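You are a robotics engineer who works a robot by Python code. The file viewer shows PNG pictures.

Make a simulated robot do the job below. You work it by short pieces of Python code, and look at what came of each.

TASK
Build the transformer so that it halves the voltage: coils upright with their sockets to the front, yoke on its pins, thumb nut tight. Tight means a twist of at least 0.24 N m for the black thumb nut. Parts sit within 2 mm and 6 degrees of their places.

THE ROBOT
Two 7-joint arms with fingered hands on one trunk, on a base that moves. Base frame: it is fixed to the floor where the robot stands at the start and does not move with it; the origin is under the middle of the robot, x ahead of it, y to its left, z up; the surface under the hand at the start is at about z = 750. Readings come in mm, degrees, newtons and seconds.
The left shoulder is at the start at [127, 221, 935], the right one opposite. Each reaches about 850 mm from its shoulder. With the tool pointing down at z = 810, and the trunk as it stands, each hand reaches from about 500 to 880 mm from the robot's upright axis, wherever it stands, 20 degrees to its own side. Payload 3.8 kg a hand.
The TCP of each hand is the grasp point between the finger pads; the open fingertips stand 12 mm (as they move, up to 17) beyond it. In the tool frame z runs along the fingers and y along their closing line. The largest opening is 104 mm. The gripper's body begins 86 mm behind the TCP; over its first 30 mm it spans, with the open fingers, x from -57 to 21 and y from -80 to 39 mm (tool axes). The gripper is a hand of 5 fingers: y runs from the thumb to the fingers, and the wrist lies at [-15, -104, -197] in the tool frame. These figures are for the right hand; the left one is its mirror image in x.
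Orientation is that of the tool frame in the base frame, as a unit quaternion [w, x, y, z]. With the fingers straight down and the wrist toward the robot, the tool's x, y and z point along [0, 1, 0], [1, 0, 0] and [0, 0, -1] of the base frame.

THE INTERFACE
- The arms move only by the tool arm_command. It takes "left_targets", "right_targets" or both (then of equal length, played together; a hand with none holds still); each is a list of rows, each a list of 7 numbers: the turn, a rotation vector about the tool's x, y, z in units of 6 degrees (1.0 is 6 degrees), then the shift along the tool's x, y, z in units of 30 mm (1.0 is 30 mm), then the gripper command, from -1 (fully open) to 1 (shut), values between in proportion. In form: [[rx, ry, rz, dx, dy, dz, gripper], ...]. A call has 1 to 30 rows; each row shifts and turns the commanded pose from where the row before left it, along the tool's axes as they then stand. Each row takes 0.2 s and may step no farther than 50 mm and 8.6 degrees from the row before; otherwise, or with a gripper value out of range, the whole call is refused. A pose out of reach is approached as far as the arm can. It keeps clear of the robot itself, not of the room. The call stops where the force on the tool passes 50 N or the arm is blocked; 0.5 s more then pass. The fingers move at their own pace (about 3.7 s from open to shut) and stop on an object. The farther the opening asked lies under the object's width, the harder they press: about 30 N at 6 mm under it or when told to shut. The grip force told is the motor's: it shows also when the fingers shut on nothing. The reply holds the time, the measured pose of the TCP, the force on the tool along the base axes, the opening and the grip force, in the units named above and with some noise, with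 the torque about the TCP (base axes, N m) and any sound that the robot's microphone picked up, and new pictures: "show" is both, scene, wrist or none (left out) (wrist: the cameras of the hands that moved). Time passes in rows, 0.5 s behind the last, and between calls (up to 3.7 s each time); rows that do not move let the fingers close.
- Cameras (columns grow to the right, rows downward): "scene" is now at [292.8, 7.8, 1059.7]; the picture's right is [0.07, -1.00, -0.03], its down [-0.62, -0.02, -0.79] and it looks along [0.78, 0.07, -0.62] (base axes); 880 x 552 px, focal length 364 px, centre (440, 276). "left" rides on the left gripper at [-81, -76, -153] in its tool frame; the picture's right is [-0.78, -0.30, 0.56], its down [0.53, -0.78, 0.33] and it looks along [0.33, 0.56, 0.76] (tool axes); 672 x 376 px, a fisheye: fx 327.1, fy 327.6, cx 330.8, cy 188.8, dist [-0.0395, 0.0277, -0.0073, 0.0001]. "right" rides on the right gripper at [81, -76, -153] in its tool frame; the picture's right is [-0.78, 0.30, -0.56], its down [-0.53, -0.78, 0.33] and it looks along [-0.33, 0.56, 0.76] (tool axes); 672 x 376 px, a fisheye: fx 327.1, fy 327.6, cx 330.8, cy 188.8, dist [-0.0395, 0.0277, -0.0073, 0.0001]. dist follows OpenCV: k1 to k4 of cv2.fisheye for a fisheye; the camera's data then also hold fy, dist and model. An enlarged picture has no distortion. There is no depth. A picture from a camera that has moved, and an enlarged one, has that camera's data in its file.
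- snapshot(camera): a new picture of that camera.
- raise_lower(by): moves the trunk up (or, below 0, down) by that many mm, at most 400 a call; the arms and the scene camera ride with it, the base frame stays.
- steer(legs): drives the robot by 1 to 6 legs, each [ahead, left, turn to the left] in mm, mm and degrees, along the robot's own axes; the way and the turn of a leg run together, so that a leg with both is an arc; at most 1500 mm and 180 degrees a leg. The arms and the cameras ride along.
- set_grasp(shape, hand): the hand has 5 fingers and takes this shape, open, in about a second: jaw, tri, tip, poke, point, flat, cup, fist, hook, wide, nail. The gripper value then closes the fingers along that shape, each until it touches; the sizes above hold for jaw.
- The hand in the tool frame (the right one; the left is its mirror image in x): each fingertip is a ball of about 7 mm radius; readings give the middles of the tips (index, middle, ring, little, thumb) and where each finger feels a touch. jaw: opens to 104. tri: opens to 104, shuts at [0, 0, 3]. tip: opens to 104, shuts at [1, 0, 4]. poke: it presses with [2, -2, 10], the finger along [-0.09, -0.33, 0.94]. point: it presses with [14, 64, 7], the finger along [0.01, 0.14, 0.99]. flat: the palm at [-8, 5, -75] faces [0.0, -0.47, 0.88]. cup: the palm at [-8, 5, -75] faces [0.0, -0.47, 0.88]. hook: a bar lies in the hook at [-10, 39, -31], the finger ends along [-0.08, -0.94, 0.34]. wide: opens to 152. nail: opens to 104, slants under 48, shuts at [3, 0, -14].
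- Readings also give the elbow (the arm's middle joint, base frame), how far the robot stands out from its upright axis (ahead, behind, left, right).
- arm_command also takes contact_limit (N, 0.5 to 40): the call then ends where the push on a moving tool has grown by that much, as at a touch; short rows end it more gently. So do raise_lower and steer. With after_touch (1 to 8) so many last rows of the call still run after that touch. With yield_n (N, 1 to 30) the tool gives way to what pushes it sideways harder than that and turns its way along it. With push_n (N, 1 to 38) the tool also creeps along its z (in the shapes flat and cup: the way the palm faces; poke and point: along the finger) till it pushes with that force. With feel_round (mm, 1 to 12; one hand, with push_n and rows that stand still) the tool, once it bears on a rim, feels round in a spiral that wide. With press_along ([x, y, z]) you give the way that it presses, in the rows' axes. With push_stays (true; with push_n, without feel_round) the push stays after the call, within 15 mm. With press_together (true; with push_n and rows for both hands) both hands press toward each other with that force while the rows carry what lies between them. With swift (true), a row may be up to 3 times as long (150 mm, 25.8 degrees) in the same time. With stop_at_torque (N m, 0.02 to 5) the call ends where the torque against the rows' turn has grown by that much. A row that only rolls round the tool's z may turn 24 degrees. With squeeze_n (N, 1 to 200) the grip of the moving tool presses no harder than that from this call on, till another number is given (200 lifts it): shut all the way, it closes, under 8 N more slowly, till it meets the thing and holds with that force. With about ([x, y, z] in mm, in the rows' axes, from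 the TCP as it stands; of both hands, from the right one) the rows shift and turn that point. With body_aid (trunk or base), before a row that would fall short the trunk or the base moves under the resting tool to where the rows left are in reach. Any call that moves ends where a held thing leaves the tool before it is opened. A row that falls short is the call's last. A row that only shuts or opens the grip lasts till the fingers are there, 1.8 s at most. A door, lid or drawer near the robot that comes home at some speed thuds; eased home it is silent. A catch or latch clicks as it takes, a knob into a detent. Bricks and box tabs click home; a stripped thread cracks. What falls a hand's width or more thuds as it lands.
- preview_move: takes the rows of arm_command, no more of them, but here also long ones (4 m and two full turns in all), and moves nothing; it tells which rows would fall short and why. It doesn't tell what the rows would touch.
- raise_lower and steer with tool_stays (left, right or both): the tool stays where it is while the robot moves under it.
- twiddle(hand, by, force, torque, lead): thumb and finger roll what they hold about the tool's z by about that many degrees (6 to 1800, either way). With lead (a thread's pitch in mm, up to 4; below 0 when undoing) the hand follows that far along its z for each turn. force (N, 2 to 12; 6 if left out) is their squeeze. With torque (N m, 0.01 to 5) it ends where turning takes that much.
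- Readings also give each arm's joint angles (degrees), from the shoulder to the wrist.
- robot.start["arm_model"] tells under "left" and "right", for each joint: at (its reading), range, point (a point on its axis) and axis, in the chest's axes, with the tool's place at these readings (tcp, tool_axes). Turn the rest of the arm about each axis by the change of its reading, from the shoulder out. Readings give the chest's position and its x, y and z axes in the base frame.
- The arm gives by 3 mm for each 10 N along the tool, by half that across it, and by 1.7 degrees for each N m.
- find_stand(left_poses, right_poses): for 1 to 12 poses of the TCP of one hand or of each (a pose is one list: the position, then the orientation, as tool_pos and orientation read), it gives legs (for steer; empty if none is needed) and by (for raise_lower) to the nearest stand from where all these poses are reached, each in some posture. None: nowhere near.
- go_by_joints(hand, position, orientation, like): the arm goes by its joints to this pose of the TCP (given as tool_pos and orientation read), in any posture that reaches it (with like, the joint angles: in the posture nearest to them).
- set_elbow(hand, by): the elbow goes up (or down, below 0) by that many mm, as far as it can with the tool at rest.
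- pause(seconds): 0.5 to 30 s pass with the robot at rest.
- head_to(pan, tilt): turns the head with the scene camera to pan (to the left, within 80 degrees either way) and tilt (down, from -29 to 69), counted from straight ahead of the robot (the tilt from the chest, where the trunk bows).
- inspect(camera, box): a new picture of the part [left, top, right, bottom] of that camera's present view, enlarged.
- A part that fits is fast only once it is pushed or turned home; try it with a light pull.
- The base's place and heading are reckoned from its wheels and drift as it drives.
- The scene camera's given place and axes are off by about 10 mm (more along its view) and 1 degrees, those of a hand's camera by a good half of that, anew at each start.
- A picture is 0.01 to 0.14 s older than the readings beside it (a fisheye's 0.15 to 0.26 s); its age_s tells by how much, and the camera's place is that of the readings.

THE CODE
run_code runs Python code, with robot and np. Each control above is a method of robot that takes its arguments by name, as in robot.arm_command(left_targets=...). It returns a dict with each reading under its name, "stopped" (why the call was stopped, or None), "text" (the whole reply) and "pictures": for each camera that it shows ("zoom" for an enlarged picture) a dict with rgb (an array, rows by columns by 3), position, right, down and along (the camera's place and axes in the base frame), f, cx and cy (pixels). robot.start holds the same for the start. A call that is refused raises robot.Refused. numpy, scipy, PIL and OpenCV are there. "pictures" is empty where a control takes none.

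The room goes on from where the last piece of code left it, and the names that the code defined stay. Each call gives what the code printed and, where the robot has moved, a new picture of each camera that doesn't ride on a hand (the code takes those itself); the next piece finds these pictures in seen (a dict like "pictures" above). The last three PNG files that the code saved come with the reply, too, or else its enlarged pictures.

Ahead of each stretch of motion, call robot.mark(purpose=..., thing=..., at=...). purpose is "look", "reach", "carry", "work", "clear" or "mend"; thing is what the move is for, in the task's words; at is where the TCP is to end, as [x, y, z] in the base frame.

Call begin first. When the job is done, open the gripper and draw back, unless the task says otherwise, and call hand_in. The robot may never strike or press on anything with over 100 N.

Request:
begin()

```text
The code runs in /workdir/runs/start0.
time: 0.0
left_tool_pos: [579.4, 190.9, 1082.8]
left_orientation: [0.0, 0.707, 0.707, -0.001]
left_contact_force: [0.3, 0.8, 0.2]
left_moment: [0.03, 0.02, 0.01]
left_gripper_width: 103.6
left_finger_force: 0.2
left_shape: jaw
left_fingertips: [[-5.5, 58.0, 3.4], [10.5, 59.1, 4.7], [28.2, 60.4, 0.1], [42.1, 57.0, -18.9], [0.4, -58.8, 2.1]]
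left_joint angles: [132.2, 37.3, -50.8, 87.1, 71.5, -115.2, 40.3]
left_elbow: [355.4, 380.7, 1029.0]
right_tool_pos: [493.7, -224.9, 1099.7]
right_orientation: [-0.001, 0.707, 0.707, 0.0]
right_contact_force: [0.3, 0.1, 0.2]
right_moment: [-0.01, -0.01, 0.03]
right_gripper_width: 103.7
right_finger_force: 0.2
right_shape: jaw
right_fingertips: [[5.3, 57.7, 2.2], [-11.3, 59.0, 4.2], [-28.0, 59.3, 0.0], [-42.4, 56.4, -19.0], [-0.4, -59.0, 2.3]]
right_joint angles: [145.4, 51.9, -60.2, 99.3, -89.9, 115.2, -133.6]
right_elbow: [291.2, -435.1, 1048.9]
trunk travel left (down, up): [-49.0, 408.0]
robot x, y, heading: [3.8, 0.0, 0.2]
stands out: [656.0, 316.0, 460.0, 512.0]
chest position: [91.4, 1.0, 951.2]
chest axes: [[0.9086, 0.0, -0.4177], [0.0, 1.0, 0.0], [0.4177, 0.0, 0.9086]]
head pan, tilt: [4.1, 13.6]
at 0 s; pictures: scene
```

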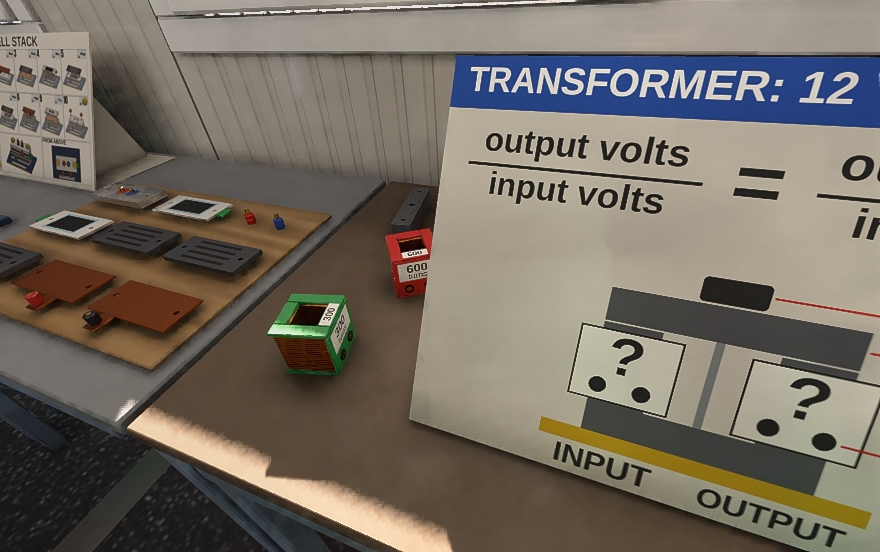

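```python
from PIL import Image
import json
print(robot.start.keys())
print(robot.start['arm_model'])
def save(p,name):
    Image.fromarray(p['rgb']).save(name)
for c in ['left','right','scene']:
    r=robot.snapshot(camera=c)
    p=r['pictures'][c]
    print(c,{k:v for k,v in p.items() if k!='rgb'})
    save(p,c+'.png')
```

```text
dict_keys(['stopped', 'text', 'time', 'left_tool_pos', 'left_orientation', 'left_contact_force', 'left_moment', 'left_gripper_width', 'left_finger_force', 'left_shape', 'left_fingertips', 'left_joint angles', 'left_elbow', 'right_tool_pos', 'right_orientation', 'right_contact_force', 'right_moment', 'right_gripper_width', 'right_finger_force', 'right_shape', 'right_fingertips', 'right_joint angles', 'right_elbow', 'trunk travel left (down, up)', 'robot x, y, heading', 'stands out', 'chest position', 'chest axes', 'head pan, tilt', 'pictures', 'arm_model'])
{'left': {'at': [132.22, 37.27, -50.83, 87.08, 71.52, -115.17, 40.31], 'range': [[-66.0, 170.0], [-23.0, 147.0], [-147.0, 147.0], [2.0, 144.0], [-164.0, 164.0], [-115.0, 115.0], [-172.0, 172.0]], 'point': [[39.5, 152.1, 0.1], [39.5, 221.1, 0.1], [91.1, 274.2, 47.0], [209.3, 379.7, 179.5], [221.9, 337.1, 279.1], [211.4, 206.5, 459.6], [259.8, 206.5, 433.5]], 'axis': [[0.0, -1.0, 0.0], [-0.6723, 0.0, 0.7403], [-0.5891, -0.6056, -0.535], [0.8044, -0.5026, -0.3168], [0.047, 0.5854, -0.8094], [-0.3068, -0.7627, -0.5694], [-0.8803, 0.0, 0.4743]], 'slides': [False, False, False, False, False, False, False], 'tcp': [388.7, 191.5, 324.0], 'tool_axes': [[0.0, 1.0, -0.0002], [0.9086, 0.0001, 0.4176], [0.4176, -0.0001, -0.9086]]}, 'right': {'at': [145.36, 51.88, -60.17, 99.34, -89.93, 115.16, -133.57], 'range': [[-66.0, 170.0], [-23.0, 147.0], [-147.0, 147.0], [2.0, 144.0], [-164.0, 164.0], [-115.0, 115.0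], [-172.0, 172.0]], 'point': [[39.5, -152.1, 0.1], [39.5, -221.1, 0.1], [70.3, -290.0, 44.6], [141.3, -435.0, 173.5], [143.2, -386.5, 271.1], [125.7, -240.2, 438.5], [174.2, -240.2, 412.4]], 'axis': [[0.0, -1.0, 0.0], [0.823, 0.0, -0.5681], [0.3507, -0.7867, 0.508], [-0.9362, -0.3071, 0.1707], [-0.0783, 0.656, 0.7507], [-0.3436, 0.689, -0.6381], [0.8803, -0.0002, -0.4744]], 'slides': [False, False, False, False, False, False, False], 'tcp': [303.0, -225.3, 302.9], 'tool_axes': [[0.0001, 1.0, -0.0003], [0.9086, 0.0, 0.4176], [0.4176, -0.0003, -0.9086]]}}
left {'position': array([ 503.9,  109.8, 1236.4]), 'right': array([-0.2971, -0.7761, -0.5562]), 'down': array([-0.7762,  0.5356, -0.3326]), 'along': array([ 0.556 ,  0.333 , -0.7615]), 'f': 327.1, 'cx': 330.8, 'cy': 188.8, 'fy': 327.6, 'dist': array([-0.0395,  0.0277, -0.0073,  0.0001]), 'model': 'fisheye', 'age_s': 0.187}
right {'position': array([ 417.2, -144.7, 1252.7]), 'right': array([ 0.2964, -0.7767,  0.5557]), 'down': array([-0.7769, -0.5345, -0.3327]), 'along': array([ 0.5555, -0.3331, -0.7619]), 'f': 327.1, 'cx': 330.8, 'cy': 188.8, 'fy': 327.6, 'dist': array([-0.0395,  0.0277, -0.0073,  0.0001]), 'model': 'fisheye', 'age_s': 0.175}
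scene {'position': array([ 292.8,    7.8, 1059.7]), 'right': array([ 0.0655, -0.9974, -0.0301]), 'down': array([-0.6184, -0.0169, -0.7857]), 'along': array([ 0.7831,  0.0701, -0.6179]), 'f': 364.3, 'cx': 440.0, 'cy': 276.0, 'age_s': 0.015}
at 0 s; pictures: left.png, right.png, scene.png
```

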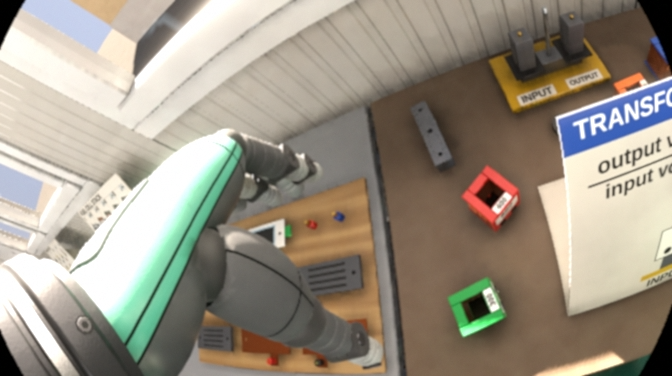

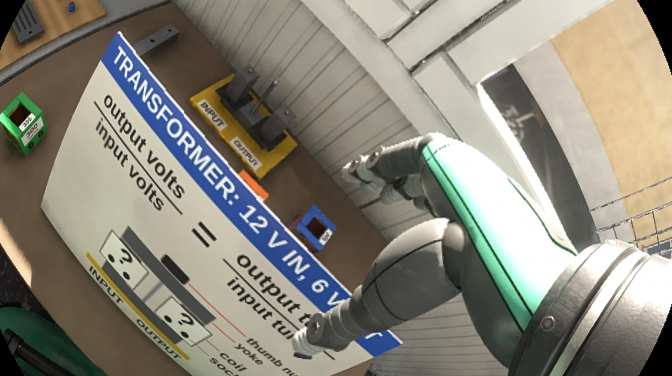

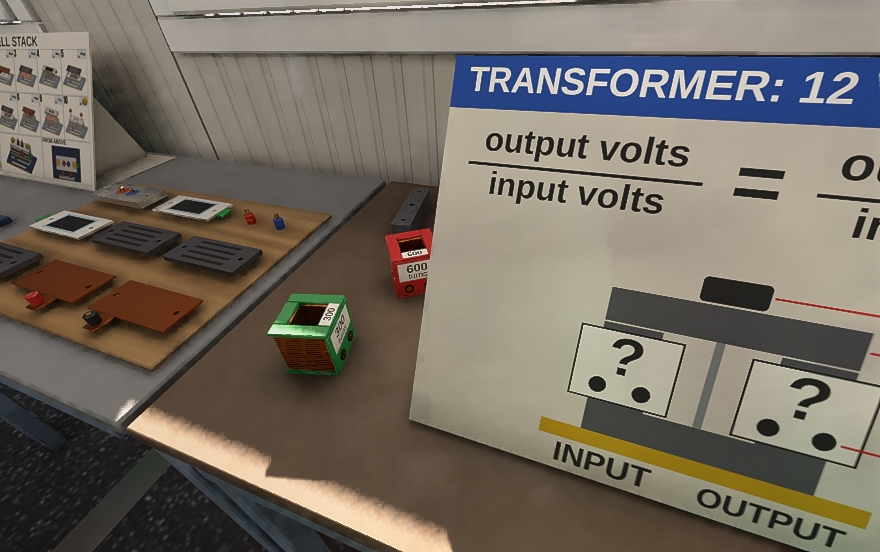

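```python
Z={}
def zoom(cam,box,name=None):
    r=robot.inspect(camera=cam,box=box)
    p=r['pictures']['zoom']
    if name:
        save(p,name+'.png'); Z[name]=p
    return p
p=zoom('left',[480,0,672,140],'a')
print({k:v for k,v in p.items() if k!='rgb'},p['rgb'].shape)
p=zoom('right',[170,50,350,260],'b')
p=zoom('right',[20,20,420,376],'c')
```

```text
{'position': array([ 503.9,  109.8, 1236.4]), 'right': array([-0.2971, -0.7761, -0.5562]), 'down': array([-0.7762,  0.5356, -0.3326]), 'along': array([ 0.556 ,  0.333 , -0.7615]), 'f': 339.1, 'cx': -55.4, 'cy': 727.1, 'age_s': 0.187} (672, 672, 3)
at 0 s; pictures: a.png, b.png, c.png
```

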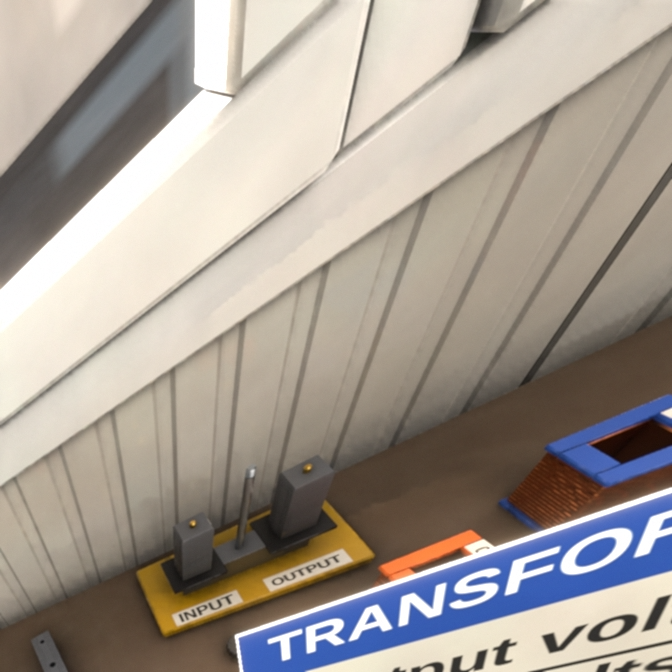

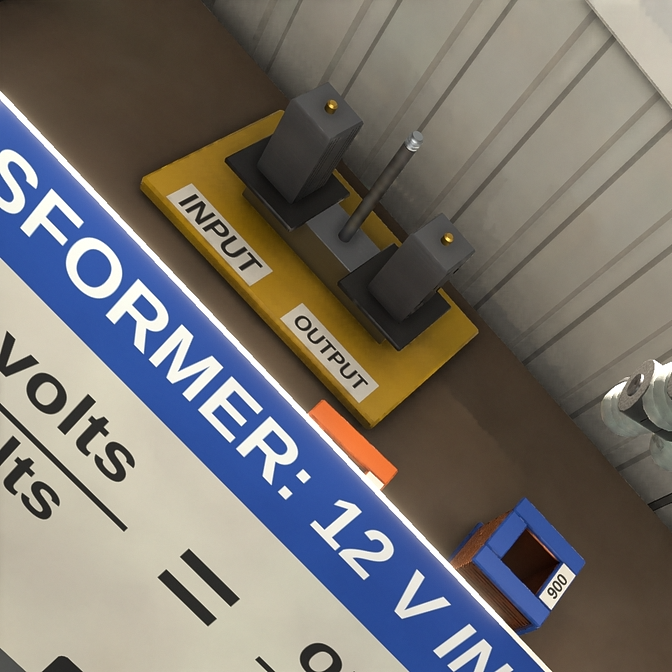

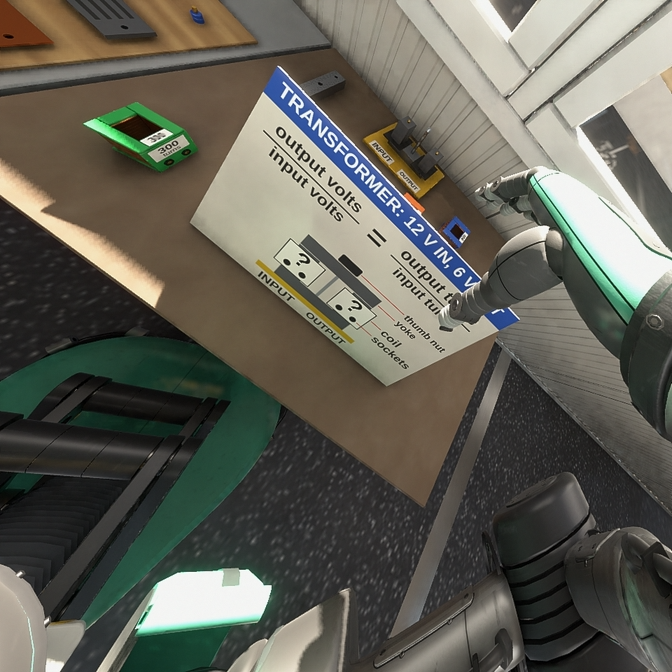

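```python
import cv2
from scipy.spatial.transform import Rotation as Rot
np.set_printoptions(precision=1,suppress=True,linewidth=150)
def ray(p,u,v):
    if p.get('model')=='fisheye':
        K=np.array([[p['f'],0,p['cx']],[0,p['fy'],p['cy']],[0,0,1.]])
        x,y=cv2.fisheye.undistortPoints(np.array([[[u,v]]],float),K,np.array(p['dist'],float))[0,0]
    else:
        x=(u-p['cx'])/p['f']; y=(v-p['cy'])/p['f']
    d=np.array(p['right'])*x+np.array(p['down'])*y+np.array(p['along'])
    return np.array(p['position'],float),d/np.linalg.norm(d)
def onz(p,u,v,z):
    o,d=ray(p,u,v); return o+d*(z-o[2])/d[2]
def tri(*obs):
    A=np.zeros((3,3));b=np.zeros(3);rs=[]
    for p,u,v in obs:
        o,d=ray(p,u,v);M=np.eye(3)-np.outer(d,d);A+=M;b+=M@o;rs.append((o,M))
    X=np.linalg.solve(A,b)
    return X,[round(float(np.linalg.norm(M@(X-o))),1) for o,M in rs]
def proj(p,X):
    X=np.atleast_2d(np.array(X,float))-p['position']
    c=np.stack([X@p['right'],X@p['down'],X@p['along']],1)
    if p.get('model')=='fisheye':
        r=np.hypot(c[:,0],c[:,1]);th=np.arctan2(r,c[:,2]);k=p['dist']
        td=th*(1+k[0]*th**2+k[1]*th**4+k[2]*th**6+k[3]*th**8)
        return np.stack([p['cx']+p['f']*td*c[:,0]/r,p['cy']+p['fy']*td*c[:,1]/r],1)
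    return np.stack([p['cx']+p['f']*c[:,0]/c[:,2],p['cy']+p['f']*c[:,1]/c[:,2]],1)
S0={c:robot.snapshot(camera=c)['pictures'][c] for c in ['left','right','scene']}
L,R_,S=S0['left'],S0['right'],S0['scene']
print('sign TL',tri((S,456,55),(L,556,117),(R_,119,32)))
print('sign BL',tri((S,410,419),(L,568,315),(R_,41,207)))
print('sign BR',onz(Z['c'],387,386,750))
print('sign TR',onz(Z['c'],520,319,1020))
print('pin in',tri((Z['a'],193,523),(Z['b'],331,105)))
print('pin out',tri((Z['a'],308,466),(Z['b'],448,238)))
print('stud',tri((Z['a'],251,470),(Z['b'],416,137)))
print('plate FL',tri((Z['a'],164,632),(Z['b'],142,180)))
print('plate FR',tri((Z['a'],374,556),(Z['b'],373,420)))
print('table corner',onz(S,127,428,750),onz(S,388,181,750),onz(S,380,551,750),onz(Z['c'],424,506,750))
print('green',tri((S,312,314),(L,477,306),(R_,17,113)))
print('red',tri((S,412,244),(L,490,194)))
print('yoke',tri((S,411,207),(L,431,131)))
print('nut?',onz(Z['a'],232,645,760))
print('blue',onz(Z['b'],530,562,800),'orange',onz(Z['b'],340,460,800))
print('foot',onz(L,538,186,750))
```

```text
sign TL (array([ 602. ,   15.7, 1017.5]), [4.5, 2.5, 5.3])
sign BL (array([460. ,  57.6, 762.8]), [5.2, 5.2, 4.6])
sign BR [ 336.7 -344.4  750. ]
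sign TR [ 481.7 -378.5 1020. ]
pin in (array([ 812.2, -104.8,  860.4]), [3.4, 3.4])
pin out (array([ 783.3, -197.2,  861.9]), [3.7, 3.7])
stud (array([ 797.9, -151.1,  893.2]), [2.4, 2.4])
plate FL (array([771.6, -38.2, 754.9]), [4.1, 4.1])
plate FR (array([ 711.4, -226.1,  761.1]), [1.6, 1.6])
table corner [450.6 317.5 750. ] [1001.3  172.1  750. ] [371.2  64.7 750. ] [ 199.3 -492.3  750. ]
green (array([533.8, 160.6, 819. ]), [6.7, 4.4, 4.2])
red (array([655.6,  77.1, 819.8]), [4.6, 4.6])
yoke (array([813.9,  99.3, 787.1]), [2.7, 2.7])
nut? [707.3 -78.1 760. ]
blue [ 662.2 -343.6  800. ] orange [ 653.4 -213.9  800. ]
foot [645.7   5.5 750. ]
at 0 s; pictures: none, as the robot has not moved
```

```python
p=zoom('scene',[255,275,370,390],'g0')
print({k:v for k,v in p.items() if k!='rgb'},p['rgb'].shape)
p=zoom('scene',[355,180,475,300],'r0')
p=zoom('left',[400,90,540,240],'lr0')
```

```text
{'position': array([ 292.8,    7.8, 1059.7]), 'right': array([ 0.1, -1. , -0. ]), 'down': array([-0.6, -0. , -0.8]), 'along': array([ 0.8,  0.1, -0.6]), 'f': 1748.6, 'cx': 1052.0, 'cy': 4.8, 'age_s': 0.015} (552, 880, 3)
at 0 s; pictures: g0.png, r0.png, lr0.png
```

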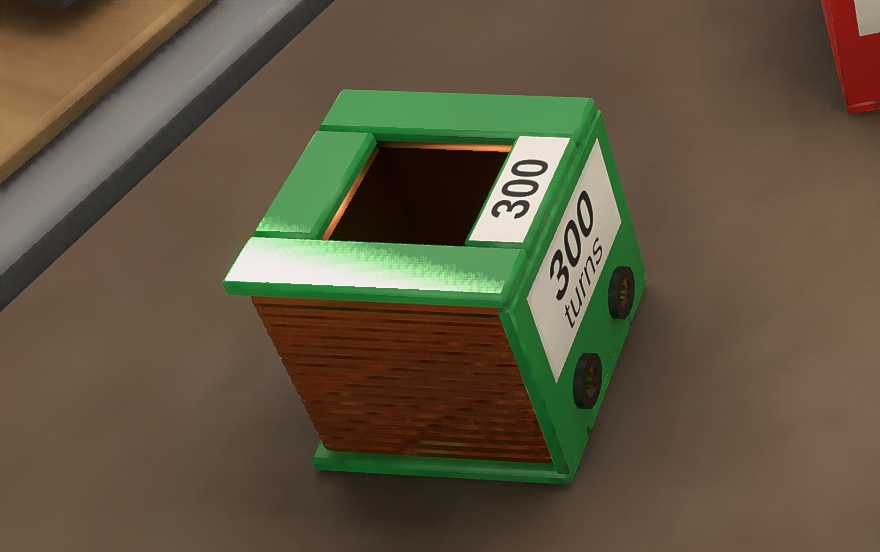

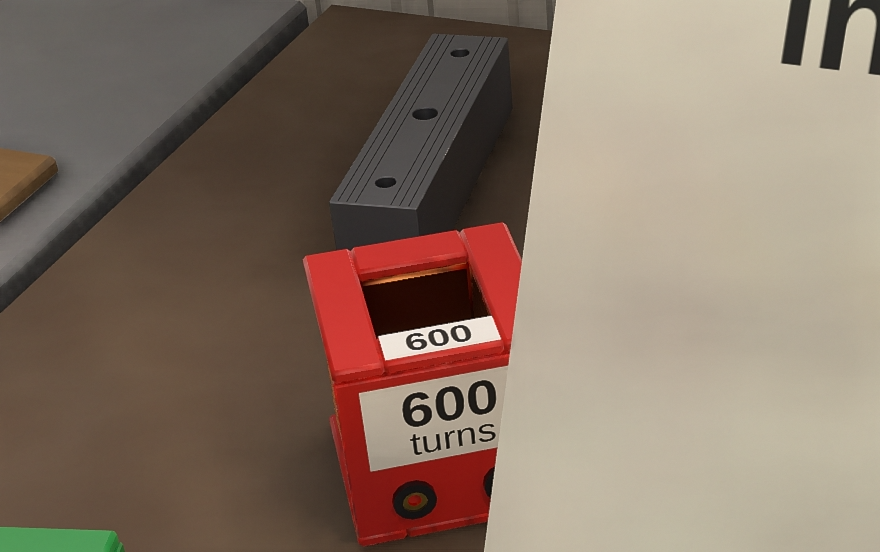

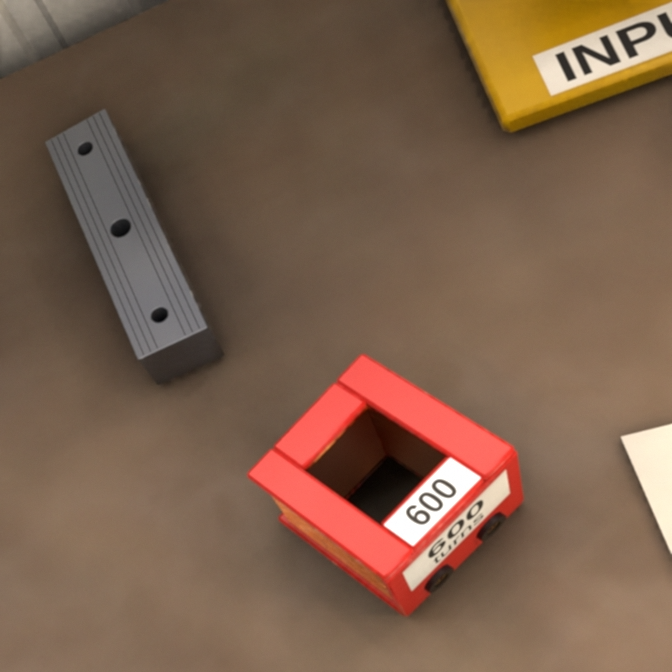

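```python
g=Z['g0'];r=Z['r0'];l=Z['lr0']
for z in [810,815]:
    P=np.array([onz(g,*uv,z) for uv in [(224,280),(503,293),(595,98),(343,89)]])
    print('green top',P,np.linalg.norm(P-np.roll(P,-1,0),axis=1),np.degrees(np.arctan2(*(np.roll(P,-1,0)-P)[:,[1,0]].T)))
print('green bottom',[onz(g,*uv,750) for uv in [(314,469),(574,483),(646,287)]])
print('red',[tri((r,*a),(l,*b)) for a,b in [((304,257),(249,472)),((504,222),(362,354)),((333,376),(389,577))]])
P=np.array([onz(l,*uv,815) for uv in [(249,472),(362,354),(514,447),(389,577)]])
print('red top',P,np.linalg.norm(P-np.roll(P,-1,0),axis=1),np.degrees(np.arctan2(*(np.roll(P,-1,0)-P)[:,[1,0]].T)))
print('yoke',[tri((r,*a),(l,*b)) for a,b in [((385,182),(159,315)),((425,114),(120,228)),((459,53),(85,148))]])
P=np.array([onz(l,*uv,780) for uv in [(46,142),(104,109),(207,327),(140,359)]])
print('yoke top',P,np.linalg.norm(P-np.roll(P,-1,0),axis=1),np.degrees(np.arctan2(*(np.roll(P,-1,0)-P)[:,[1,0]].T)))
p=zoom('left',[435,265,520,350],'lg0')
p=zoom('left',[490,10,610,140],'lc0')
p=zoom('right',[185,60,305,180],'rc0')
```

```text
green top [[517.6 193.1 810. ]
 [516.3 136.5 810. ]
 [573.6 134.2 810. ]
 [574.8 191.6 810. ]] [56.6 57.3 57.5 57.2] [-91.3  -2.4  88.8 178.5]
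green top [[513.1 189.4 815. ]
 [511.9 134.  815. ]
 [567.9 131.6 815. ]
 [569.1 187.9 815. ]] [55.4 56.1 56.3 56.1] [-91.3  -2.4  88.8 178.5]
green bottom [array([517.8, 193. , 750. ]), array([516.7, 134.8, 750. ]), array([573.3, 133.3, 750. ])]
red [(array([675.3, 112.1, 819.1]), [3.6, 3.6]), (array([691.5,  59.3, 820.6]), [4.1, 4.1]), (array([620.7,  94.7, 819. ]), [3.5, 3.5])]
red top [[675.6 115.5 815. ]
 [692.6  62.6 815. ]
 [638.6  45.  815. ]
 [620.6  97.9 815. ]] [55.5 56.8 55.9 57.8] [ -72.3 -161.9  108.8   17.7]
yoke [(array([765.6, 106.4, 791. ]), [4.3, 4.3]), (array([812.7,  99.3, 791.1]), [4.4, 4.4]), (array([859.2,  92.3, 792. ]), [4.0, 4.0])]
yoke top [[883.8 108.3 780. ]
 [879.5  79.1 780. ]
 [753.4  97.8 780. ]
 [757.4 126.7 780. ]] [ 29.5 127.5  29.1 127.8] [-98.5 171.5  82.   -8.3]
at 0 s; pictures: lg0.png, lc0.png, rc0.png
```

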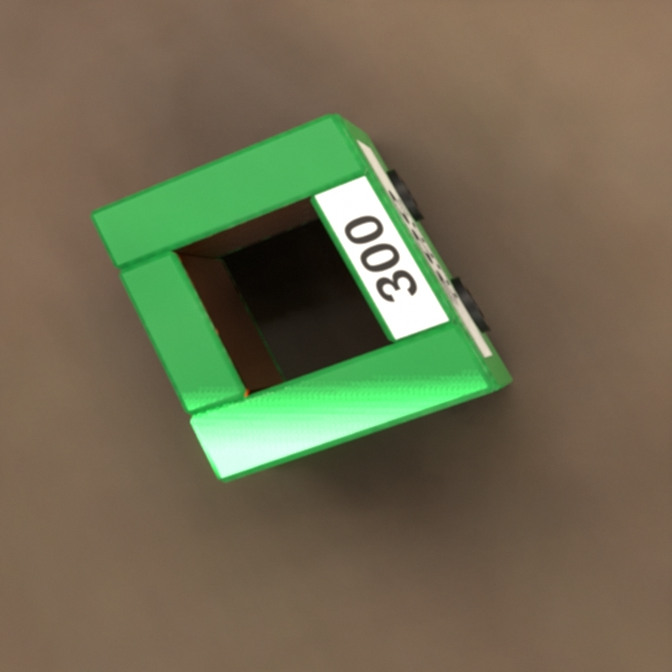

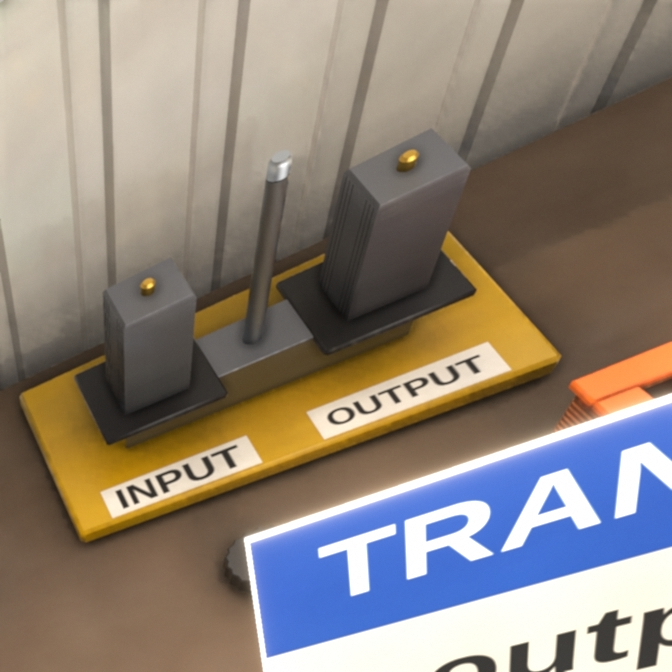

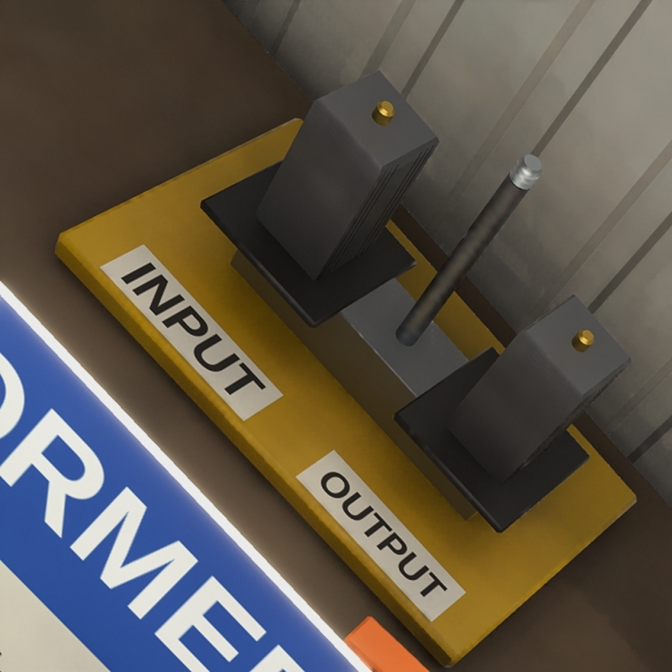

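```python
from scipy.optimize import least_squares
def corr(p,off):
    q=dict(p); B=np.stack([p['right'],p['down'],p['along']],1)
    u,s,vt=np.linalg.svd(B);B=u@vt
    q['position']=np.array(p['position'])+B@off[:3]
    B2=B@Rot.from_rotvec(np.radians(off[3:])).as_matrix()
    q['right'],q['down'],q['along']=B2.T
    return q
# parameters: name -> (init, sigma)
PR={'zt':(750,5),'W':(57,5),'H':(60,5),'hole':(31,5),'sp':(48,5),'leg':(28,5),'zleg':(105,10),'zsh':(42,10),'sh':(50,10),'zpin':(111,10),'zstud':(143,10),
    'yL':(126,10),'yW':(28,5),'yH':(28,8),'pl':(97,10),'pf':(52,10),'pb':(35,20),'zp':(10,5)}
for n,v in {'green':(545,163,88.5),'red':(657,80,18),'yoke':(818,103,-98.3),'core':(798,-151,-17.3)}.items():
    PR[n+'_x']=(v[0],50);PR[n+'_y']=(v[1],50);PR[n+'_a']=(v[2],10)
for c,(st,sr) in {'scene':(7,0.7),'left':(4,0.4),'right':(4,0.4)}.items():
    for i in range(6): PR[f'{c}{i}']=(0,(st*(1.5 if i==2 else 1)) if i<3 else sr)
def objpt(P,o,loc):
    # local: x = front->back, y = left, z up from table
    x,y,z=eval(loc,{},P) if isinstance(loc,str) else loc
    a=np.radians(P[o+'_a'])
    return np.array([P[o+'_x']+x*np.cos(a)-y*np.sin(a),P[o+'_y']+x*np.sin(a)+y*np.cos(a),P['zt']+z])
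OBS=[] # cam, picname, stand, obj, loc, uv, sigma
def add(cam,pic,obj,lst,stand=0,s=2):
    for loc,uv in lst: OBS.append((cam,pic,stand,obj,loc,uv,s))
FL,FR,BR,BL='-W/2,W/2,H','-W/2,-W/2,H','W/2,-W/2,H','W/2,W/2,H'
add('scene','g0','green',[(BL,(224,280)),(FL,(503,293)),(FR,(595,98)),(BR,(343,89)),('W/2,W/2,0',(314,469)),('-W/2,W/2,0',(572,484))],s=3)
add('left','lg0','green',[(BR,(91,215)),(FR,(335,113)),(FL,(491,388)),(BL,(222,483)),('hole/2,-hole/2,H',(175,251)),('hole/2,hole/2,H',(245,396)),('-hole/2,hole/2,H',(390,341)),('-hole/2,-hole/2,H',(310,197))],s=3)
add('scene','r0','red',[(BL,(304,257)),(BR,(504,222)),(FL,(333,376)),('-W/2,W/2,0',(359,547))],s=3)
add('left','lr0','red',[(BL,(249,472)),(BR,(362,354)),(FR,(514,447)),(FL,(389,577)),('-W/2,W/2,0',(408,616))],s=2.5)
add('scene','r0','yoke',[('0,-sp,yH',(385,182)),('0,0,yH',(425,114)),('0,sp,yH',(459,53)),('-yW/2,-yL/2,yH',(331,203)),('yW/2,-yL/2,yH',(416,209)),('yW/2,yL/2,yH',(507,38)),('-yW/2,yL/2,yH',(433,33))])
add('left','lr0','yoke',[('0,-sp,yH',(159,315)),('0,0,yH',(120,228)),('0,sp,yH',(85,148)),('-yW/2,-yL/2,yH',(140,359)),('yW/2,-yL/2,yH',(207,327)),('yW/2,yL/2,yH',(104,109)),('-yW/2,yL/2,yH',(46,142)),('-yW/2,-yL/2,0',(159,385)),('yW/2,-yL/2,0',(224,356))])
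add('left','lc0','core',[('0,sp,zpin',(148,283)),('0,-sp,zpin',(409,156)),('0,0,zstud',(281,157)),('-leg/2,sp+leg/2,zleg',(125,325)),('-leg/2,sp-leg/2,zleg',(196,295)),('leg/2,sp-leg/2,zleg',(172,259)),('leg/2,sp+leg/2,zleg',(104,289)),
 ('-leg/2,-sp+leg/2,zleg',(380,206)),('-leg/2,-sp-leg/2,zleg',(470,168)),('leg/2,-sp-leg/2,zleg',(433,129)),('leg/2,-sp+leg/2,zleg',(347,169)),
 ('-sh/2,sp+sh/2,zsh',(108,440)),('-sh/2,sp-sh/2,zsh',(227,393)),('sh/2,sp+sh/2,zsh',(75,375)),('-sh/2,-sp+sh/2,zsh',(328,349)),('-sh/2,-sp-sh/2,zsh',(476,289)),('sh/2,-sp+sh/2,zsh',(277,283)),
 ('-pf,pl,zp',(83,537)),('-pf,-pl,zp',(561,356)),('pb,pl,zp',(19,395))])
add('right','rc0','core',[('0,sp,zpin',(386,108)),('0,-sp,zpin',(585,337)),('0,0,zstud',(531,162)),('-leg/2,sp+leg/2,zleg',(314,102)),('-leg/2,sp-leg/2,zleg',(379,169)),('leg/2,sp-leg/2,zleg',(439,139)),('leg/2,sp+leg/2,zleg',(379,70)),
 ('-leg/2,-sp+leg/2,zleg',(522,331)),('-leg/2,-sp-leg/2,zleg',(579,394)),('leg/2,-sp-leg/2,zleg',(632,359)),('leg/2,-sp+leg/2,zleg',(576,295)),
 ('-sh/2,sp+sh/2,zsh',(201,203)),('-sh/2,sp-sh/2,zsh',(313,322)),('sh/2,sp-sh/2,zsh',(417,262)),('-sh/2,-sp+sh/2,zsh',(396,413)),('-sh/2,-sp-sh/2,zsh',(502,528)),('sh/2,-sp-sh/2,zsh',(589,460)),('sh/2,-sp+sh/2,zsh',(493,348)),
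 ('-pf,pl,zp',(59,235)),('-pf,-pl,zp',(456,662)),('pb,pl,zp',(298,117)),('pb,-pl,zp',(637,497))])
def camoff(P,c): return np.array([P[f'{c}{i}'] for i in range(6)])
def tostand(P,X,s):
    if s==0: return X
    a=np.radians(P[f's{s}_a']);c=np.array([700,0,0.])
    return Rot.from_rotvec([0,0,a]).apply(X-c)+c+np.array([P[f's{s}_x'],P[f's{s}_y'],0])
def solve(verbose=True):
    global P,SD
    names=list(PR);x0=np.array([PR[n][0] for n in names],float);sg=np.array([PR[n][1] for n in names],float)
    def res(x,parts=False):
        Q=dict(zip(names,x));out=[];cache={}
        for cam,pic,st,obj,loc,uv,s in OBS:
            if pic not in cache:
                off=camoff(Q,cam)
                if f'{pic}_0' in Q: off=off+np.array([Q[f'{pic}_{i}'] for i in range(6)])
                cache[pic]=corr(Z[pic],off)
            out.append((proj(cache[pic],tostand(Q,objpt(Q,obj,loc),st))[0]-uv)/s)
        if parts: return np.array(out)
        return np.concatenate([np.ravel(out),(x-x0)/sg])
    r=least_squares(res,x0,loss='soft_l1',f_scale=2,x_scale=sg)
    P=dict(zip(names,r.x));SD=dict(zip(names,np.sqrt(np.diag(np.linalg.inv(r.jac.T@r.jac)))))
    e=res(r.x,True)
    if verbose:
        print(', '.join(f'{n}={P[n]:.2f}({SD[n]:.1f})' for n in names if not (n[-2]=='_' and n[-1].isdigit())))
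        print('rms',np.sqrt((e**2).mean()))
        for o,ee in zip(OBS,e):
            if np.abs(ee).max()>2: print(o,ee*o[-1])
solve()
```

```text
Traceback (most recent call last):
  File "code6", line 66, in <module>
    solve()
    ~~~~~^^
  File "code6", line 62, in solve
    print(', '.join(f'{n}={P[n]:.2f}({SD[n]:.1f})' for n in names if not (n[-2]=='_' and n[-1].isdigit())))
          ~~~~~~~~~^^^^^^^^^^^^^^^^^^^^^^^^^^^^^^^^^^^^^^^^^^^^^^^^^^^^^^^^^^^^^^^^^^^^^^^^^^^^^^^^^^^^^^^
  File "code6", line 62, in <genexpr>
    print(', '.join(f'{n}={P[n]:.2f}({SD[n]:.1f})' for n in names if not (n[-2]=='_' and n[-1].isdigit())))
                                                                          ~^^^^
IndexError: string index out of range
at 0 s; pictures: none, as the robot has not moved
```

```python
def solve(verbose=True):
    global P,SD
    names=list(PR);x0=np.array([PR[n][0] for n in names],float);sg=np.array([PR[n][1] for n in names],float)
    xi=np.array([P.get(n,PR[n][0]) for n in names])
    comp=[compile(o[4],'l','eval') if isinstance(o[4],str) else None for o in OBS]
    def res(x,parts=False):
        Q=dict(zip(names,x));out=[];cache={}
        for (cam,pic,st,obj,loc,uv,s),c in zip(OBS,comp):
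            if pic not in cache:
                off=camoff(Q,cam)
                if f'@{pic}0' in Q: off=off+np.array([Q[f'@{pic}{i}'] for i in range(6)])
                cache[pic]=corr(Z[pic],off)
            out.append((proj(cache[pic],tostand(Q,objpt(Q,obj,eval(c,{},Q) if c else loc),st))[0]-uv)/s)
        if parts: return np.array(out)
        return np.concatenate([np.ravel(out),(x-x0)/sg])
    r=least_squares(res,xi,loss='soft_l1',f_scale=2,x_scale=sg,max_nfev=25)
    P=dict(zip(names,r.x));SD=dict(zip(names,np.sqrt(np.diag(np.linalg.inv(r.jac.T@r.jac)))))
    e=res(r.x,True)
    if verbose:
        print(', '.join(f'{n}={P[n]:.2f}({SD[n]:.1f})' for n in names if n[0]!='@'))
        print('rms',np.sqrt((e**2).mean()))
        for o,ee in zip(OBS,e):
            if np.abs(ee).max()>2: print(o,ee*o[-1])
solve()
```

```text
zt=751.72(4.4), W=56.64(0.7), H=59.30(1.0), hole=30.49(0.5), sp=48.06(0.6), leg=28.77(0.5), zleg=107.43(2.8), zsh=41.76(3.0), sh=54.49(0.7), zpin=113.15(2.8), zstud=146.96(2.8), yL=125.62(1.6), yW=28.84(0.6), yH=29.43(1.0), pl=99.58(1.2), pf=59.18(1.1), pb=59.07(1.7), zp=9.51(3.4), green_x=534.56(3.7), green_y=165.06(3.5), green_a=88.03(0.4), red_x=656.90(4.0), red_y=77.56(3.2), red_a=18.05(0.5), yoke_x=814.24(5.2), yoke_y=99.77(3.6), yoke_a=-98.49(0.4), core_x=796.58(5.5), core_y=-150.90(3.7), core_a=-16.58(0.3), scene0=-1.59(3.5), scene1=2.99(3.6), scene2=-3.33(4.3), scene3=-0.72(0.3), scene4=-0.27(0.3), scene5=0.45(0.3), left0=1.37(3.4), left1=-0.68(3.1), left2=4.38(3.7), left3=-0.08(0.3), left4=0.48(0.2), left5=-0.06(0.3), right0=0.42(3.4), right1=-0.58(3.2), right2=-2.56(3.8), right3=0.26(0.3), right4=0.38(0.3), right5=-0.10(0.3)
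rms 0.5547323556943026
at 0 s; pictures: none, as the robot has not moved
```

```python
def Rtool(yaw,tx=0,ty=0):
    R0=np.array([[0,1,0],[1,0,0],[0,0,-1.]])
    return Rot.from_euler('z',yaw,degrees=True).as_matrix()@R0@Rot.from_euler('YX',[ty,tx],degrees=True).as_matrix()
def quat(R):
    q=Rot.from_matrix(R).as_quat();return [float(q[3]),float(q[0]),float(q[1]),float(q[2])]
def Rq(q): return Rot.from_quat([q[1],q[2],q[3],q[0]]).as_matrix()
def pose(p,*a): return [float(v) for v in p]+quat(Rtool(*a))
AM=robot.start['arm_model']
def fk(h,q):
    m=AM[h];Rm=np.eye(3);t=np.zeros(3);pts=[]
    for i in range(7):
        p=np.array(m['point'][i]);a=np.array(m['axis'][i]);pts.append(Rm@p+t)
        Ri=Rot.from_rotvec(a*np.radians(q[i]-m['at'][i])).as_matrix()
        t=Rm@(p-Ri@p)+t;Rm=Rm@Ri
    return Rm@np.array(m['tcp'])+t,Rm@np.array(m['tool_axes']).T,np.array(pts)
print(fk('left',AM['left']['at'])[:2])
for h in ['left','right']:
    for e in [2,20,40,60,90,144]:
        q=list(AM[h]['at']);q[3]=e;pts=fk(h,q)[2];print(e,round(np.linalg.norm(pts[5]-pts[1])),end='; ')
print()
for name,kw in {'L in':dict(left_poses=[pose([810,-105,835],-16.6),pose([810,-105,930],-16.6)]),
 'R out':dict(right_poses=[pose([783,-197,835],-16.6),pose([783,-197,930],-16.6)]),
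 'R green':dict(right_poses=[pose([535,165,795],88)]),'L green':dict(left_poses=[pose([535,165,795],88)]),
 'L yoke':dict(left_poses=[pose([814,100,768],-98.5)]),'L nut':dict(left_poses=[pose([700,-90,760],-100)])}.items():
    print(name,robot.find_stand(**kw))
```

```text
(array([388.7, 191.5, 324. ]), array([[ 0. ,  0.9,  0.4],
       [ 1. ,  0. , -0. ],
       [-0. ,  0.4, -0.9]]))
2 621; 20 621; 40 603; 60 567; 90 481; 144 250; 2 621; 20 621; 40 603; 60 567; 90 481; 144 250; 
L in {'stopped': None, 'text': 'legs: [[150.0, 0.0, 0.0], [0.0, 0.0, -15.0]]\nby: 0.0', 'legs': [[150.0, 0.0, 0.0], [0.0, 0.0, -15.0]], 'by': 0.0, 'pictures': {}}
R out {'stopped': None, 'text': 'legs: [[150.0, 75.0, 0.0]]\nby: 0.0', 'legs': [[150.0, 75.0, 0.0]], 'by': 0.0, 'pictures': {}}
R green {'stopped': None, 'text': 'legs: [[75.0, 0.0, 0.0]]\nby: 0.0', 'legs': [[75.0, 0.0, 0.0]], 'by': 0.0, 'pictures': {}}
L green {'stopped': None, 'text': 'legs: []\nby: 0.0', 'legs': [], 'by': 0.0, 'pictures': {}}
L yoke {'stopped': None, 'text': 'legs: [[150.0, 0.0, 0.0], [0.0, 0.0, -30.0]]\nby: 0.0', 'legs': [[150.0, 0.0, 0.0], [0.0, 0.0, -30.0]], 'by': 0.0, 'pictures': {}}
L nut {'stopped': None, 'text': 'legs: [[75.0, -75.0, 0.0], [0.0, 0.0, -15.0]]\nby: 0.0', 'legs': [[75.0, -75.0, 0.0], [0.0, 0.0, -15.0]], 'by': 0.0, 'pictures': {}}
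at 0 s; pictures: scene
```

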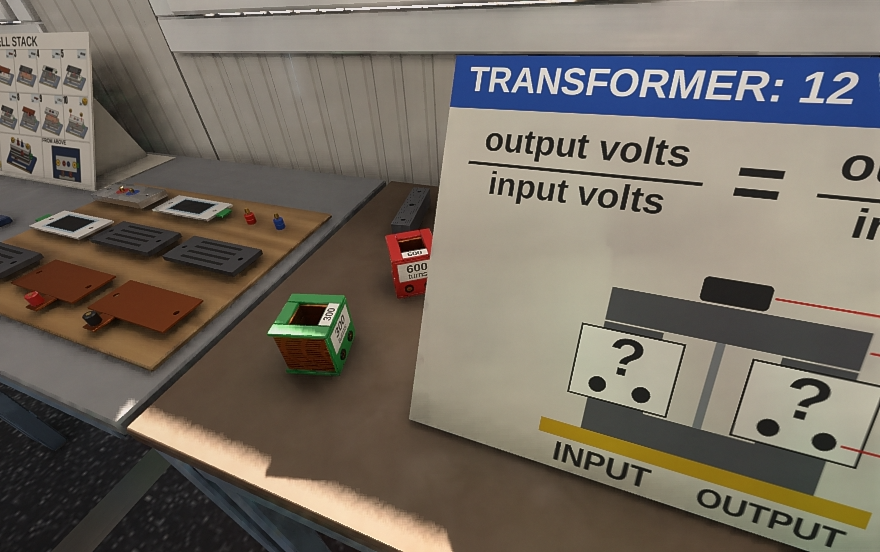

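```python
p=zoom('right',[0,230,200,376],'base0')
p=zoom('scene',[0,350,400,552],'legs0')
p=zoom('left',[400,100,672,376],'sign0')
```

```text
at 0 s; pictures: base0.png, legs0.png, sign0.png
```

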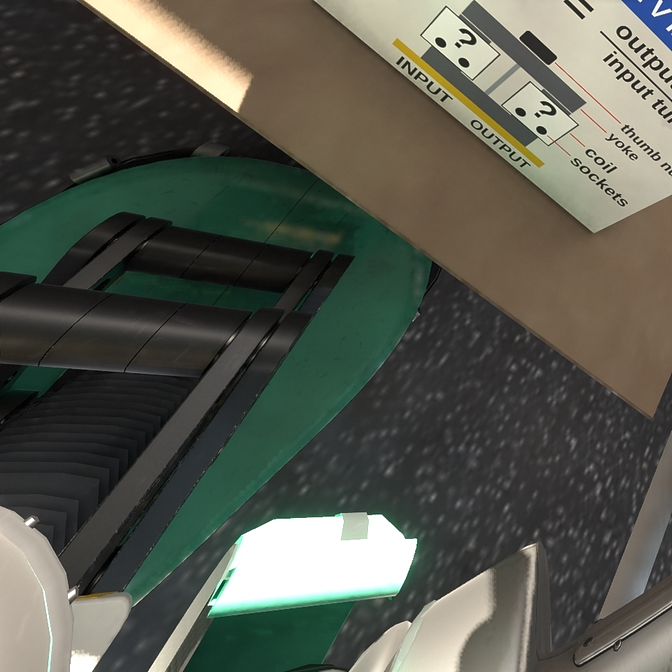

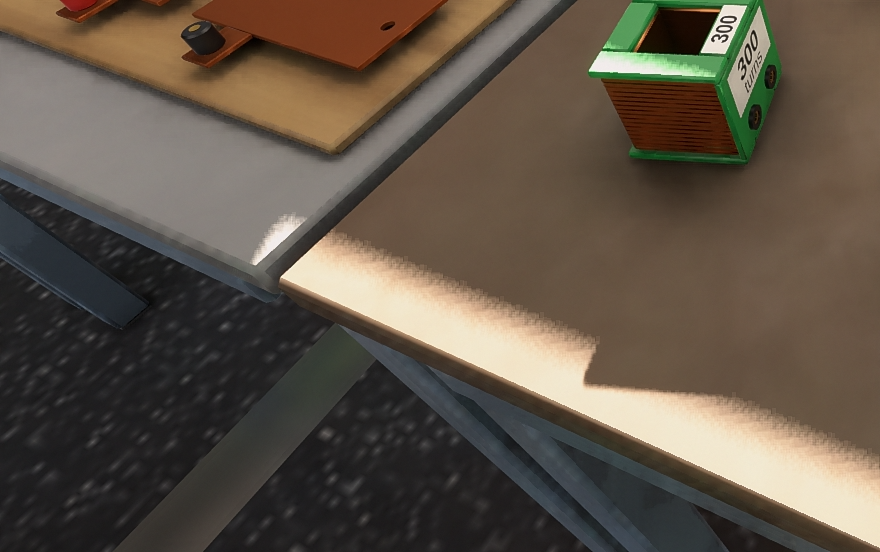

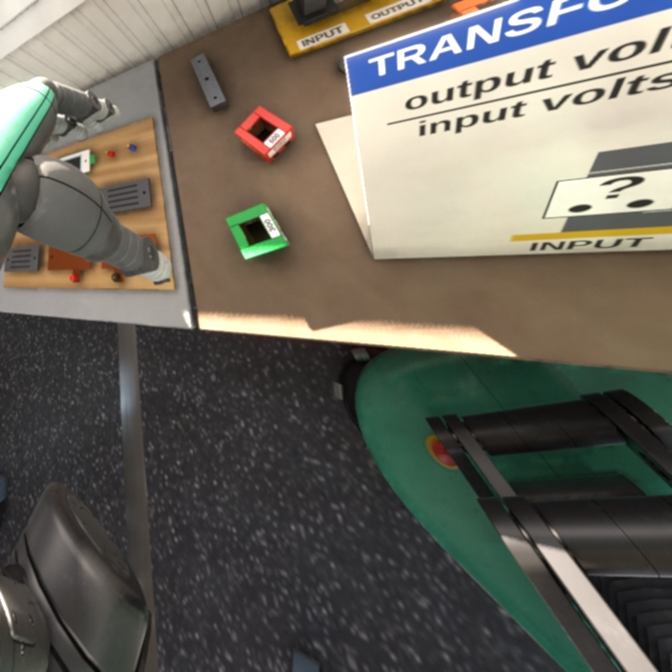

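```python
def C(n,cam): 
    off=camoff(P,cam)
    if f'@{n}0' in P: off=off+np.array([P[f'@{n}{i}'] for i in range(6)])
    return corr(Z[n],off)
b,s,lg=C('base0','right'),C('sign0','left'),C('legs0','scene')
th=np.radians(-16.8);A_=np.array([np.cos(th),np.sin(th),0]);L_=np.array([-np.sin(th),np.cos(th),0])
def tb(X): return np.array([X@A_,X@L_,X[2]])
print('far link L',tri((b,120,213),(s,428,420)),'far link R',tri((b,352,257),(s,627,392)))
print('near link L',tri((b,5,273),(s,497,497)))
print('wheel L',tri((b,210,148),(s,360,354)),tri((b,88,168),(s,339,391)))
for z in [200,300]:
    print('base outline',z,[onz(s,*uv,z) for uv in [(390,352),(357,400),(390,490),(490,600)]],[onz(b,*uv,z) for uv in [(310,170),(430,260),(400,360),(280,470)]])
print('table edge',[tb(onz(s,*uv,751)) for uv in [(200,329),(517,358),(670,372),(157,60)]],[tb(onz(b,*uv,751)) for uv in [(652,417),(238,111)]])
print('neighbour foot',tb(onz(lg,135,315,0)))
for uv in [(345,335),(590,550),(650,550),(700,520)]:
    print(uv,[tb(onz(lg,*uv,z)) for z in [0,200,400,600,700]])
print('sign',[tb(onz(s,*uv,751)) for uv in [(373,258),(316,124),(350,116)]])
Lc,Rc,Sc=[corr(S0[c],camoff(P,c)) for c in ['left','right','scene']]
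print('sign TL',tb(tri((Sc,456,55),(Lc,556,117),(Rc,119,32))[0]),tb(tri((Sc,410,419),(Lc,568,315),(Rc,41,207))[0]))
for n in ['green','red','yoke','core']: print(n,tb(objpt(P,n,(0,0,0))))
```

```text
far link L (array([183. , 119.4, 409.3]), [2.2, 2.2]) far link R (array([ 185.4, -132.8,  409.5]), [1.3, 1.3])
near link L (array([172.1, 100.2, 561.4]), [0.7, 0.7])
wheel L (array([219.9, 170.7, 175.3]), [2.7, 2.7]) (array([163.2, 265. , 184.2]), [3.6, 3.6])
base outline 200 [array([221.1, 105.4, 200. ]), array([151.3, 233.6, 200. ]), array([  9.5, 270.8, 200. ]), array([-124.2,  208.4,  200. ])] [array([228.4,  21.7, 200. ]), array([ 144.7, -255. ,  200. ]), array([   8.3, -302. ,  200. ]), array([-117.7, -224.4,  200. ])]
base outline 300 [array([248.8, 105.8, 300. ]), array([185.7, 221.7, 300. ]), array([ 57.6, 255.2, 300. ]), array([-63.1, 198.8, 300. ])] [array([246.2,   6. , 300. ]), array([ 170.4, -244.5,  300. ]), array([  47., -287.,  300.]), array([ -67.1, -216.8,  300. ])]
table edge [array([331.2, 436.7, 751. ]), array([331.8, 114.2, 751. ]), array([331.9,  32.2, 751. ]), array([876.1, 442.1, 751. ])] [array([ 336.6, -416.7,  751. ]), array([333.7, 110.3, 751. ])]
neighbour foot [ 363.1 1413.4    0. ]
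(345, 335) [array([ 443.6, 1101.7,    0. ]), array([411.5, 911.1, 200. ]), array([379.3, 720.5, 400. ]), array([347.2, 529.9, 600. ]), array([331.1, 434.6, 700. ])]
(590, 550) [array([364.6, 616.7,   0. ]), array([347.3, 517.6, 200. ]), array([330.1, 418.6, 400. ]), array([312.9, 319.6, 600. ]), array([304.3, 270. , 700. ])]
(650, 550) [array([387.5, 553.5,   0. ]), array([365.9, 466.4, 200. ]), array([344.4, 379.3, 400. ]), array([322.8, 292.2, 600. ]), array([312. , 248.6, 700. ])]
(700, 520) [array([430. , 517.7,   0. ]), array([400.5, 437.3, 200. ]), array([370.9, 357. , 400. ]), array([341.3, 276.6, 600. ]), array([326.5, 236.4, 700. ])]
sign [array([422.4, 190.3, 751. ]), array([614.1, 189.4, 751. ]), array([613.6, 145.8, 751. ])]
sign TL [ 573.2  190.5 1014.7] [422.9 189.2 753.6]
green [464.  312.5 751.7]
red [606.4 264.1 751.7]
yoke [750.7 330.9 751.7]
core [806.2  85.8 751.7]
at 0 s; pictures: none, as the robot has not moved
```

```python
ST=dict(robot.start)
def cur(h): return np.array(ST[h+'_tool_pos'],float),Rq(ST[h+'_orientation'])
def row(p0,R0,p1,R1,g):
    rv=np.degrees(Rot.from_matrix(R0.T@R1).as_rotvec())/6
    return [float(v) for v in rv]+[float(v) for v in R0.T@(np.array(p1)-p0)/30]+[float(g)]
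p0,R0=cur('left')
import time
for z in [850,950,1050,1150]:
    for x in [720,760,800,830]:
        t=time.time()
        r=robot.preview_move(left_targets=[row(p0,R0,[x,206,z],Rtool(0),-1)])
        print(z,x,r['text'][:400].replace('\n',' | '),round(time.time()-t,1))
```

```text
850 720 every row is in reach | left fingertips at the last pose, as now bent (base frame): [[779.0, 201.0, 848.0], [780.0, 218.0, 847.0], [781.0, 235.0, 851.0], [778.0, 250.0, 870.0], [662.0, 207.0, 849.0]] 0.2
850 760 every row is in reach | left fingertips at the last pose, as now bent (base frame): [[819.0, 201.0, 848.0], [820.0, 218.0, 847.0], [821.0, 235.0, 851.0], [818.0, 250.0, 870.0], [702.0, 207.0, 849.0]] 0.2
850 800 every row is in reach | left fingertips at the last pose, as now bent (base frame): [[859.0, 201.0, 848.0], [860.0, 218.0, 847.0], [861.0, 235.0, 851.0], [858.0, 250.0, 870.0], [742.0, 207.0, 849.0]] 0.2
850 830 every row is in reach | left fingertips at the last pose, as now bent (base frame): [[889.0, 201.0, 848.0], [890.0, 218.0, 847.0], [891.0, 235.0, 851.0], [888.0, 250.0, 870.0], [772.0, 207.0, 849.0]] 0.2
950 720 every row is in reach | left fingertips at the last pose, as now bent (base frame): [[779.0, 201.0, 948.0], [780.0, 218.0, 947.0], [781.0, 235.0, 951.0], [778.0, 250.0, 970.0], [662.0, 207.0, 949.0]] 0.2
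950 760 every row is in reach | left fingertips at the last pose, as now bent (base frame): [[819.0, 201.0, 948.0], [820.0, 218.0, 947.0], [821.0, 235.0, 951.0], [818.0, 250.0, 970.0], [702.0, 207.0, 949.0]] 0.2
950 800 every row is in reach | left fingertips at the last pose, as now bent (base frame): [[859.0, 201.0, 948.0], [860.0, 218.0, 947.0], [861.0, 235.0, 951.0], [858.0, 250.0, 970.0], [742.0, 207.0, 949.0]] 0.2
950 830 left hand would fall short: row 1 (row 1: the arm is stretched; short by 23.0 mm and 0.0 degrees; no clear posture reaches the last pose from here; it does with the base 100.0 mm ahead and 0.0 to the left; it does with the tool turned by [21.0, -21.0, 0.0] degrees about the base axes; with body_aid the robot looks for a place from which the rows are in reach) | left fingertips at the last pose, as n 0.5
1050 720 every row is in reach | left fingertips at the last pose, as now bent (base frame): [[778.0, 201.0, 1048.0], [779.0, 218.0, 1047.0], [780.0, 235.0, 1051.0], [777.0, 250.0, 1070.0], [661.0, 207.0, 1049.0]] 0.1
1050 760 every row is in reach | left fingertips at the last pose, as now bent (base frame): [[818.0, 201.0, 1048.0], [819.0, 218.0, 1047.0], [820.0, 235.0, 1051.0], [817.0, 250.0, 1070.0], [701.0, 207.0, 1049.0]] 0.2
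1050 800 left hand would fall short: row 1 (row 1: the arm is stretched; short by 36.0 mm and 0.0 degrees; no clear posture reaches the last pose from here; it does with the base 100.0 mm ahead and 0.0 to the left; it does with the tool turned by [21.0, -21.0, 0.0] degrees about the base axes; with body_aid the robot looks for a place from which the rows are in reach) | left fingertips at the last pose, as n 0.5
1050 830 left hand would fall short: row 1 (row 1: the arm is stretched; short by 68.0 mm and 0.0 degrees; no clear posture reaches the last pose from here; it does with the base 200.0 mm ahead and 0.0 to the left; it does with the tool turned by [0.0, -30.0, 0.0] degrees about the base axes; with body_aid the robot looks for a place from which the rows are in reach) | left fingertips at the last pose, as no 0.7
1150 720 left hand would fall short: row 1 (row 1: the arm is stretched; short by 18.0 mm and 0.0 degrees; the last pose is in reach with the trunk moved by 50.0 mm; with body_aid the robot looks for a place from which the rows are in reach) | left fingertips at the last pose, as now bent (base frame): [[778.0, 201.0, 1148.0], [779.0, 218.0, 1147.0], [780.0, 235.0, 1151.0], [777.0, 250.0, 1170.0], [661.0, 20 0.3
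1150 760 left hand would fall short: row 1 (row 1: the arm is stretched; short by 51.0 mm and 0.0 degrees; no clear posture reaches the last pose from here; it does with the base 100.0 mm ahead and 0.0 to the left and the trunk moved by 150.0; it does with the tool turned by [0.0, -30.0, 0.0] degrees about the base axes; with body_aid the robot looks for a place from which the rows are in reach) | left finge 0.5
1150 800 left hand would fall short: row 1 (row 1: the arm is stretched; short by 86.0 mm and 0.0 degrees; no clear posture reaches the last pose from here; it does with the base 200.0 mm ahead and 0.0 to the left; with body_aid the robot looks for a place from which the rows are in reach) | left fingertips at the last pose, as now bent (base frame): [[858.0, 201.0, 1148.0], [859.0, 218.0, 1147.0], [860.0, 2 0.6
1150 830 left hand would fall short: row 1 (row 1: the arm is stretched; short by 113.0 mm and 0.0 degrees; no clear posture reaches the last pose from here; it does with the base 200.0 mm ahead and 0.0 to the left; with body_aid the robot looks for a place from which the rows are in reach) | left fingertips at the last pose, as now bent (base frame): [[888.0, 201.0, 1148.0], [889.0, 218.0, 1147.0], [890.0,  0.7
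at 0 s; pictures: scene
```

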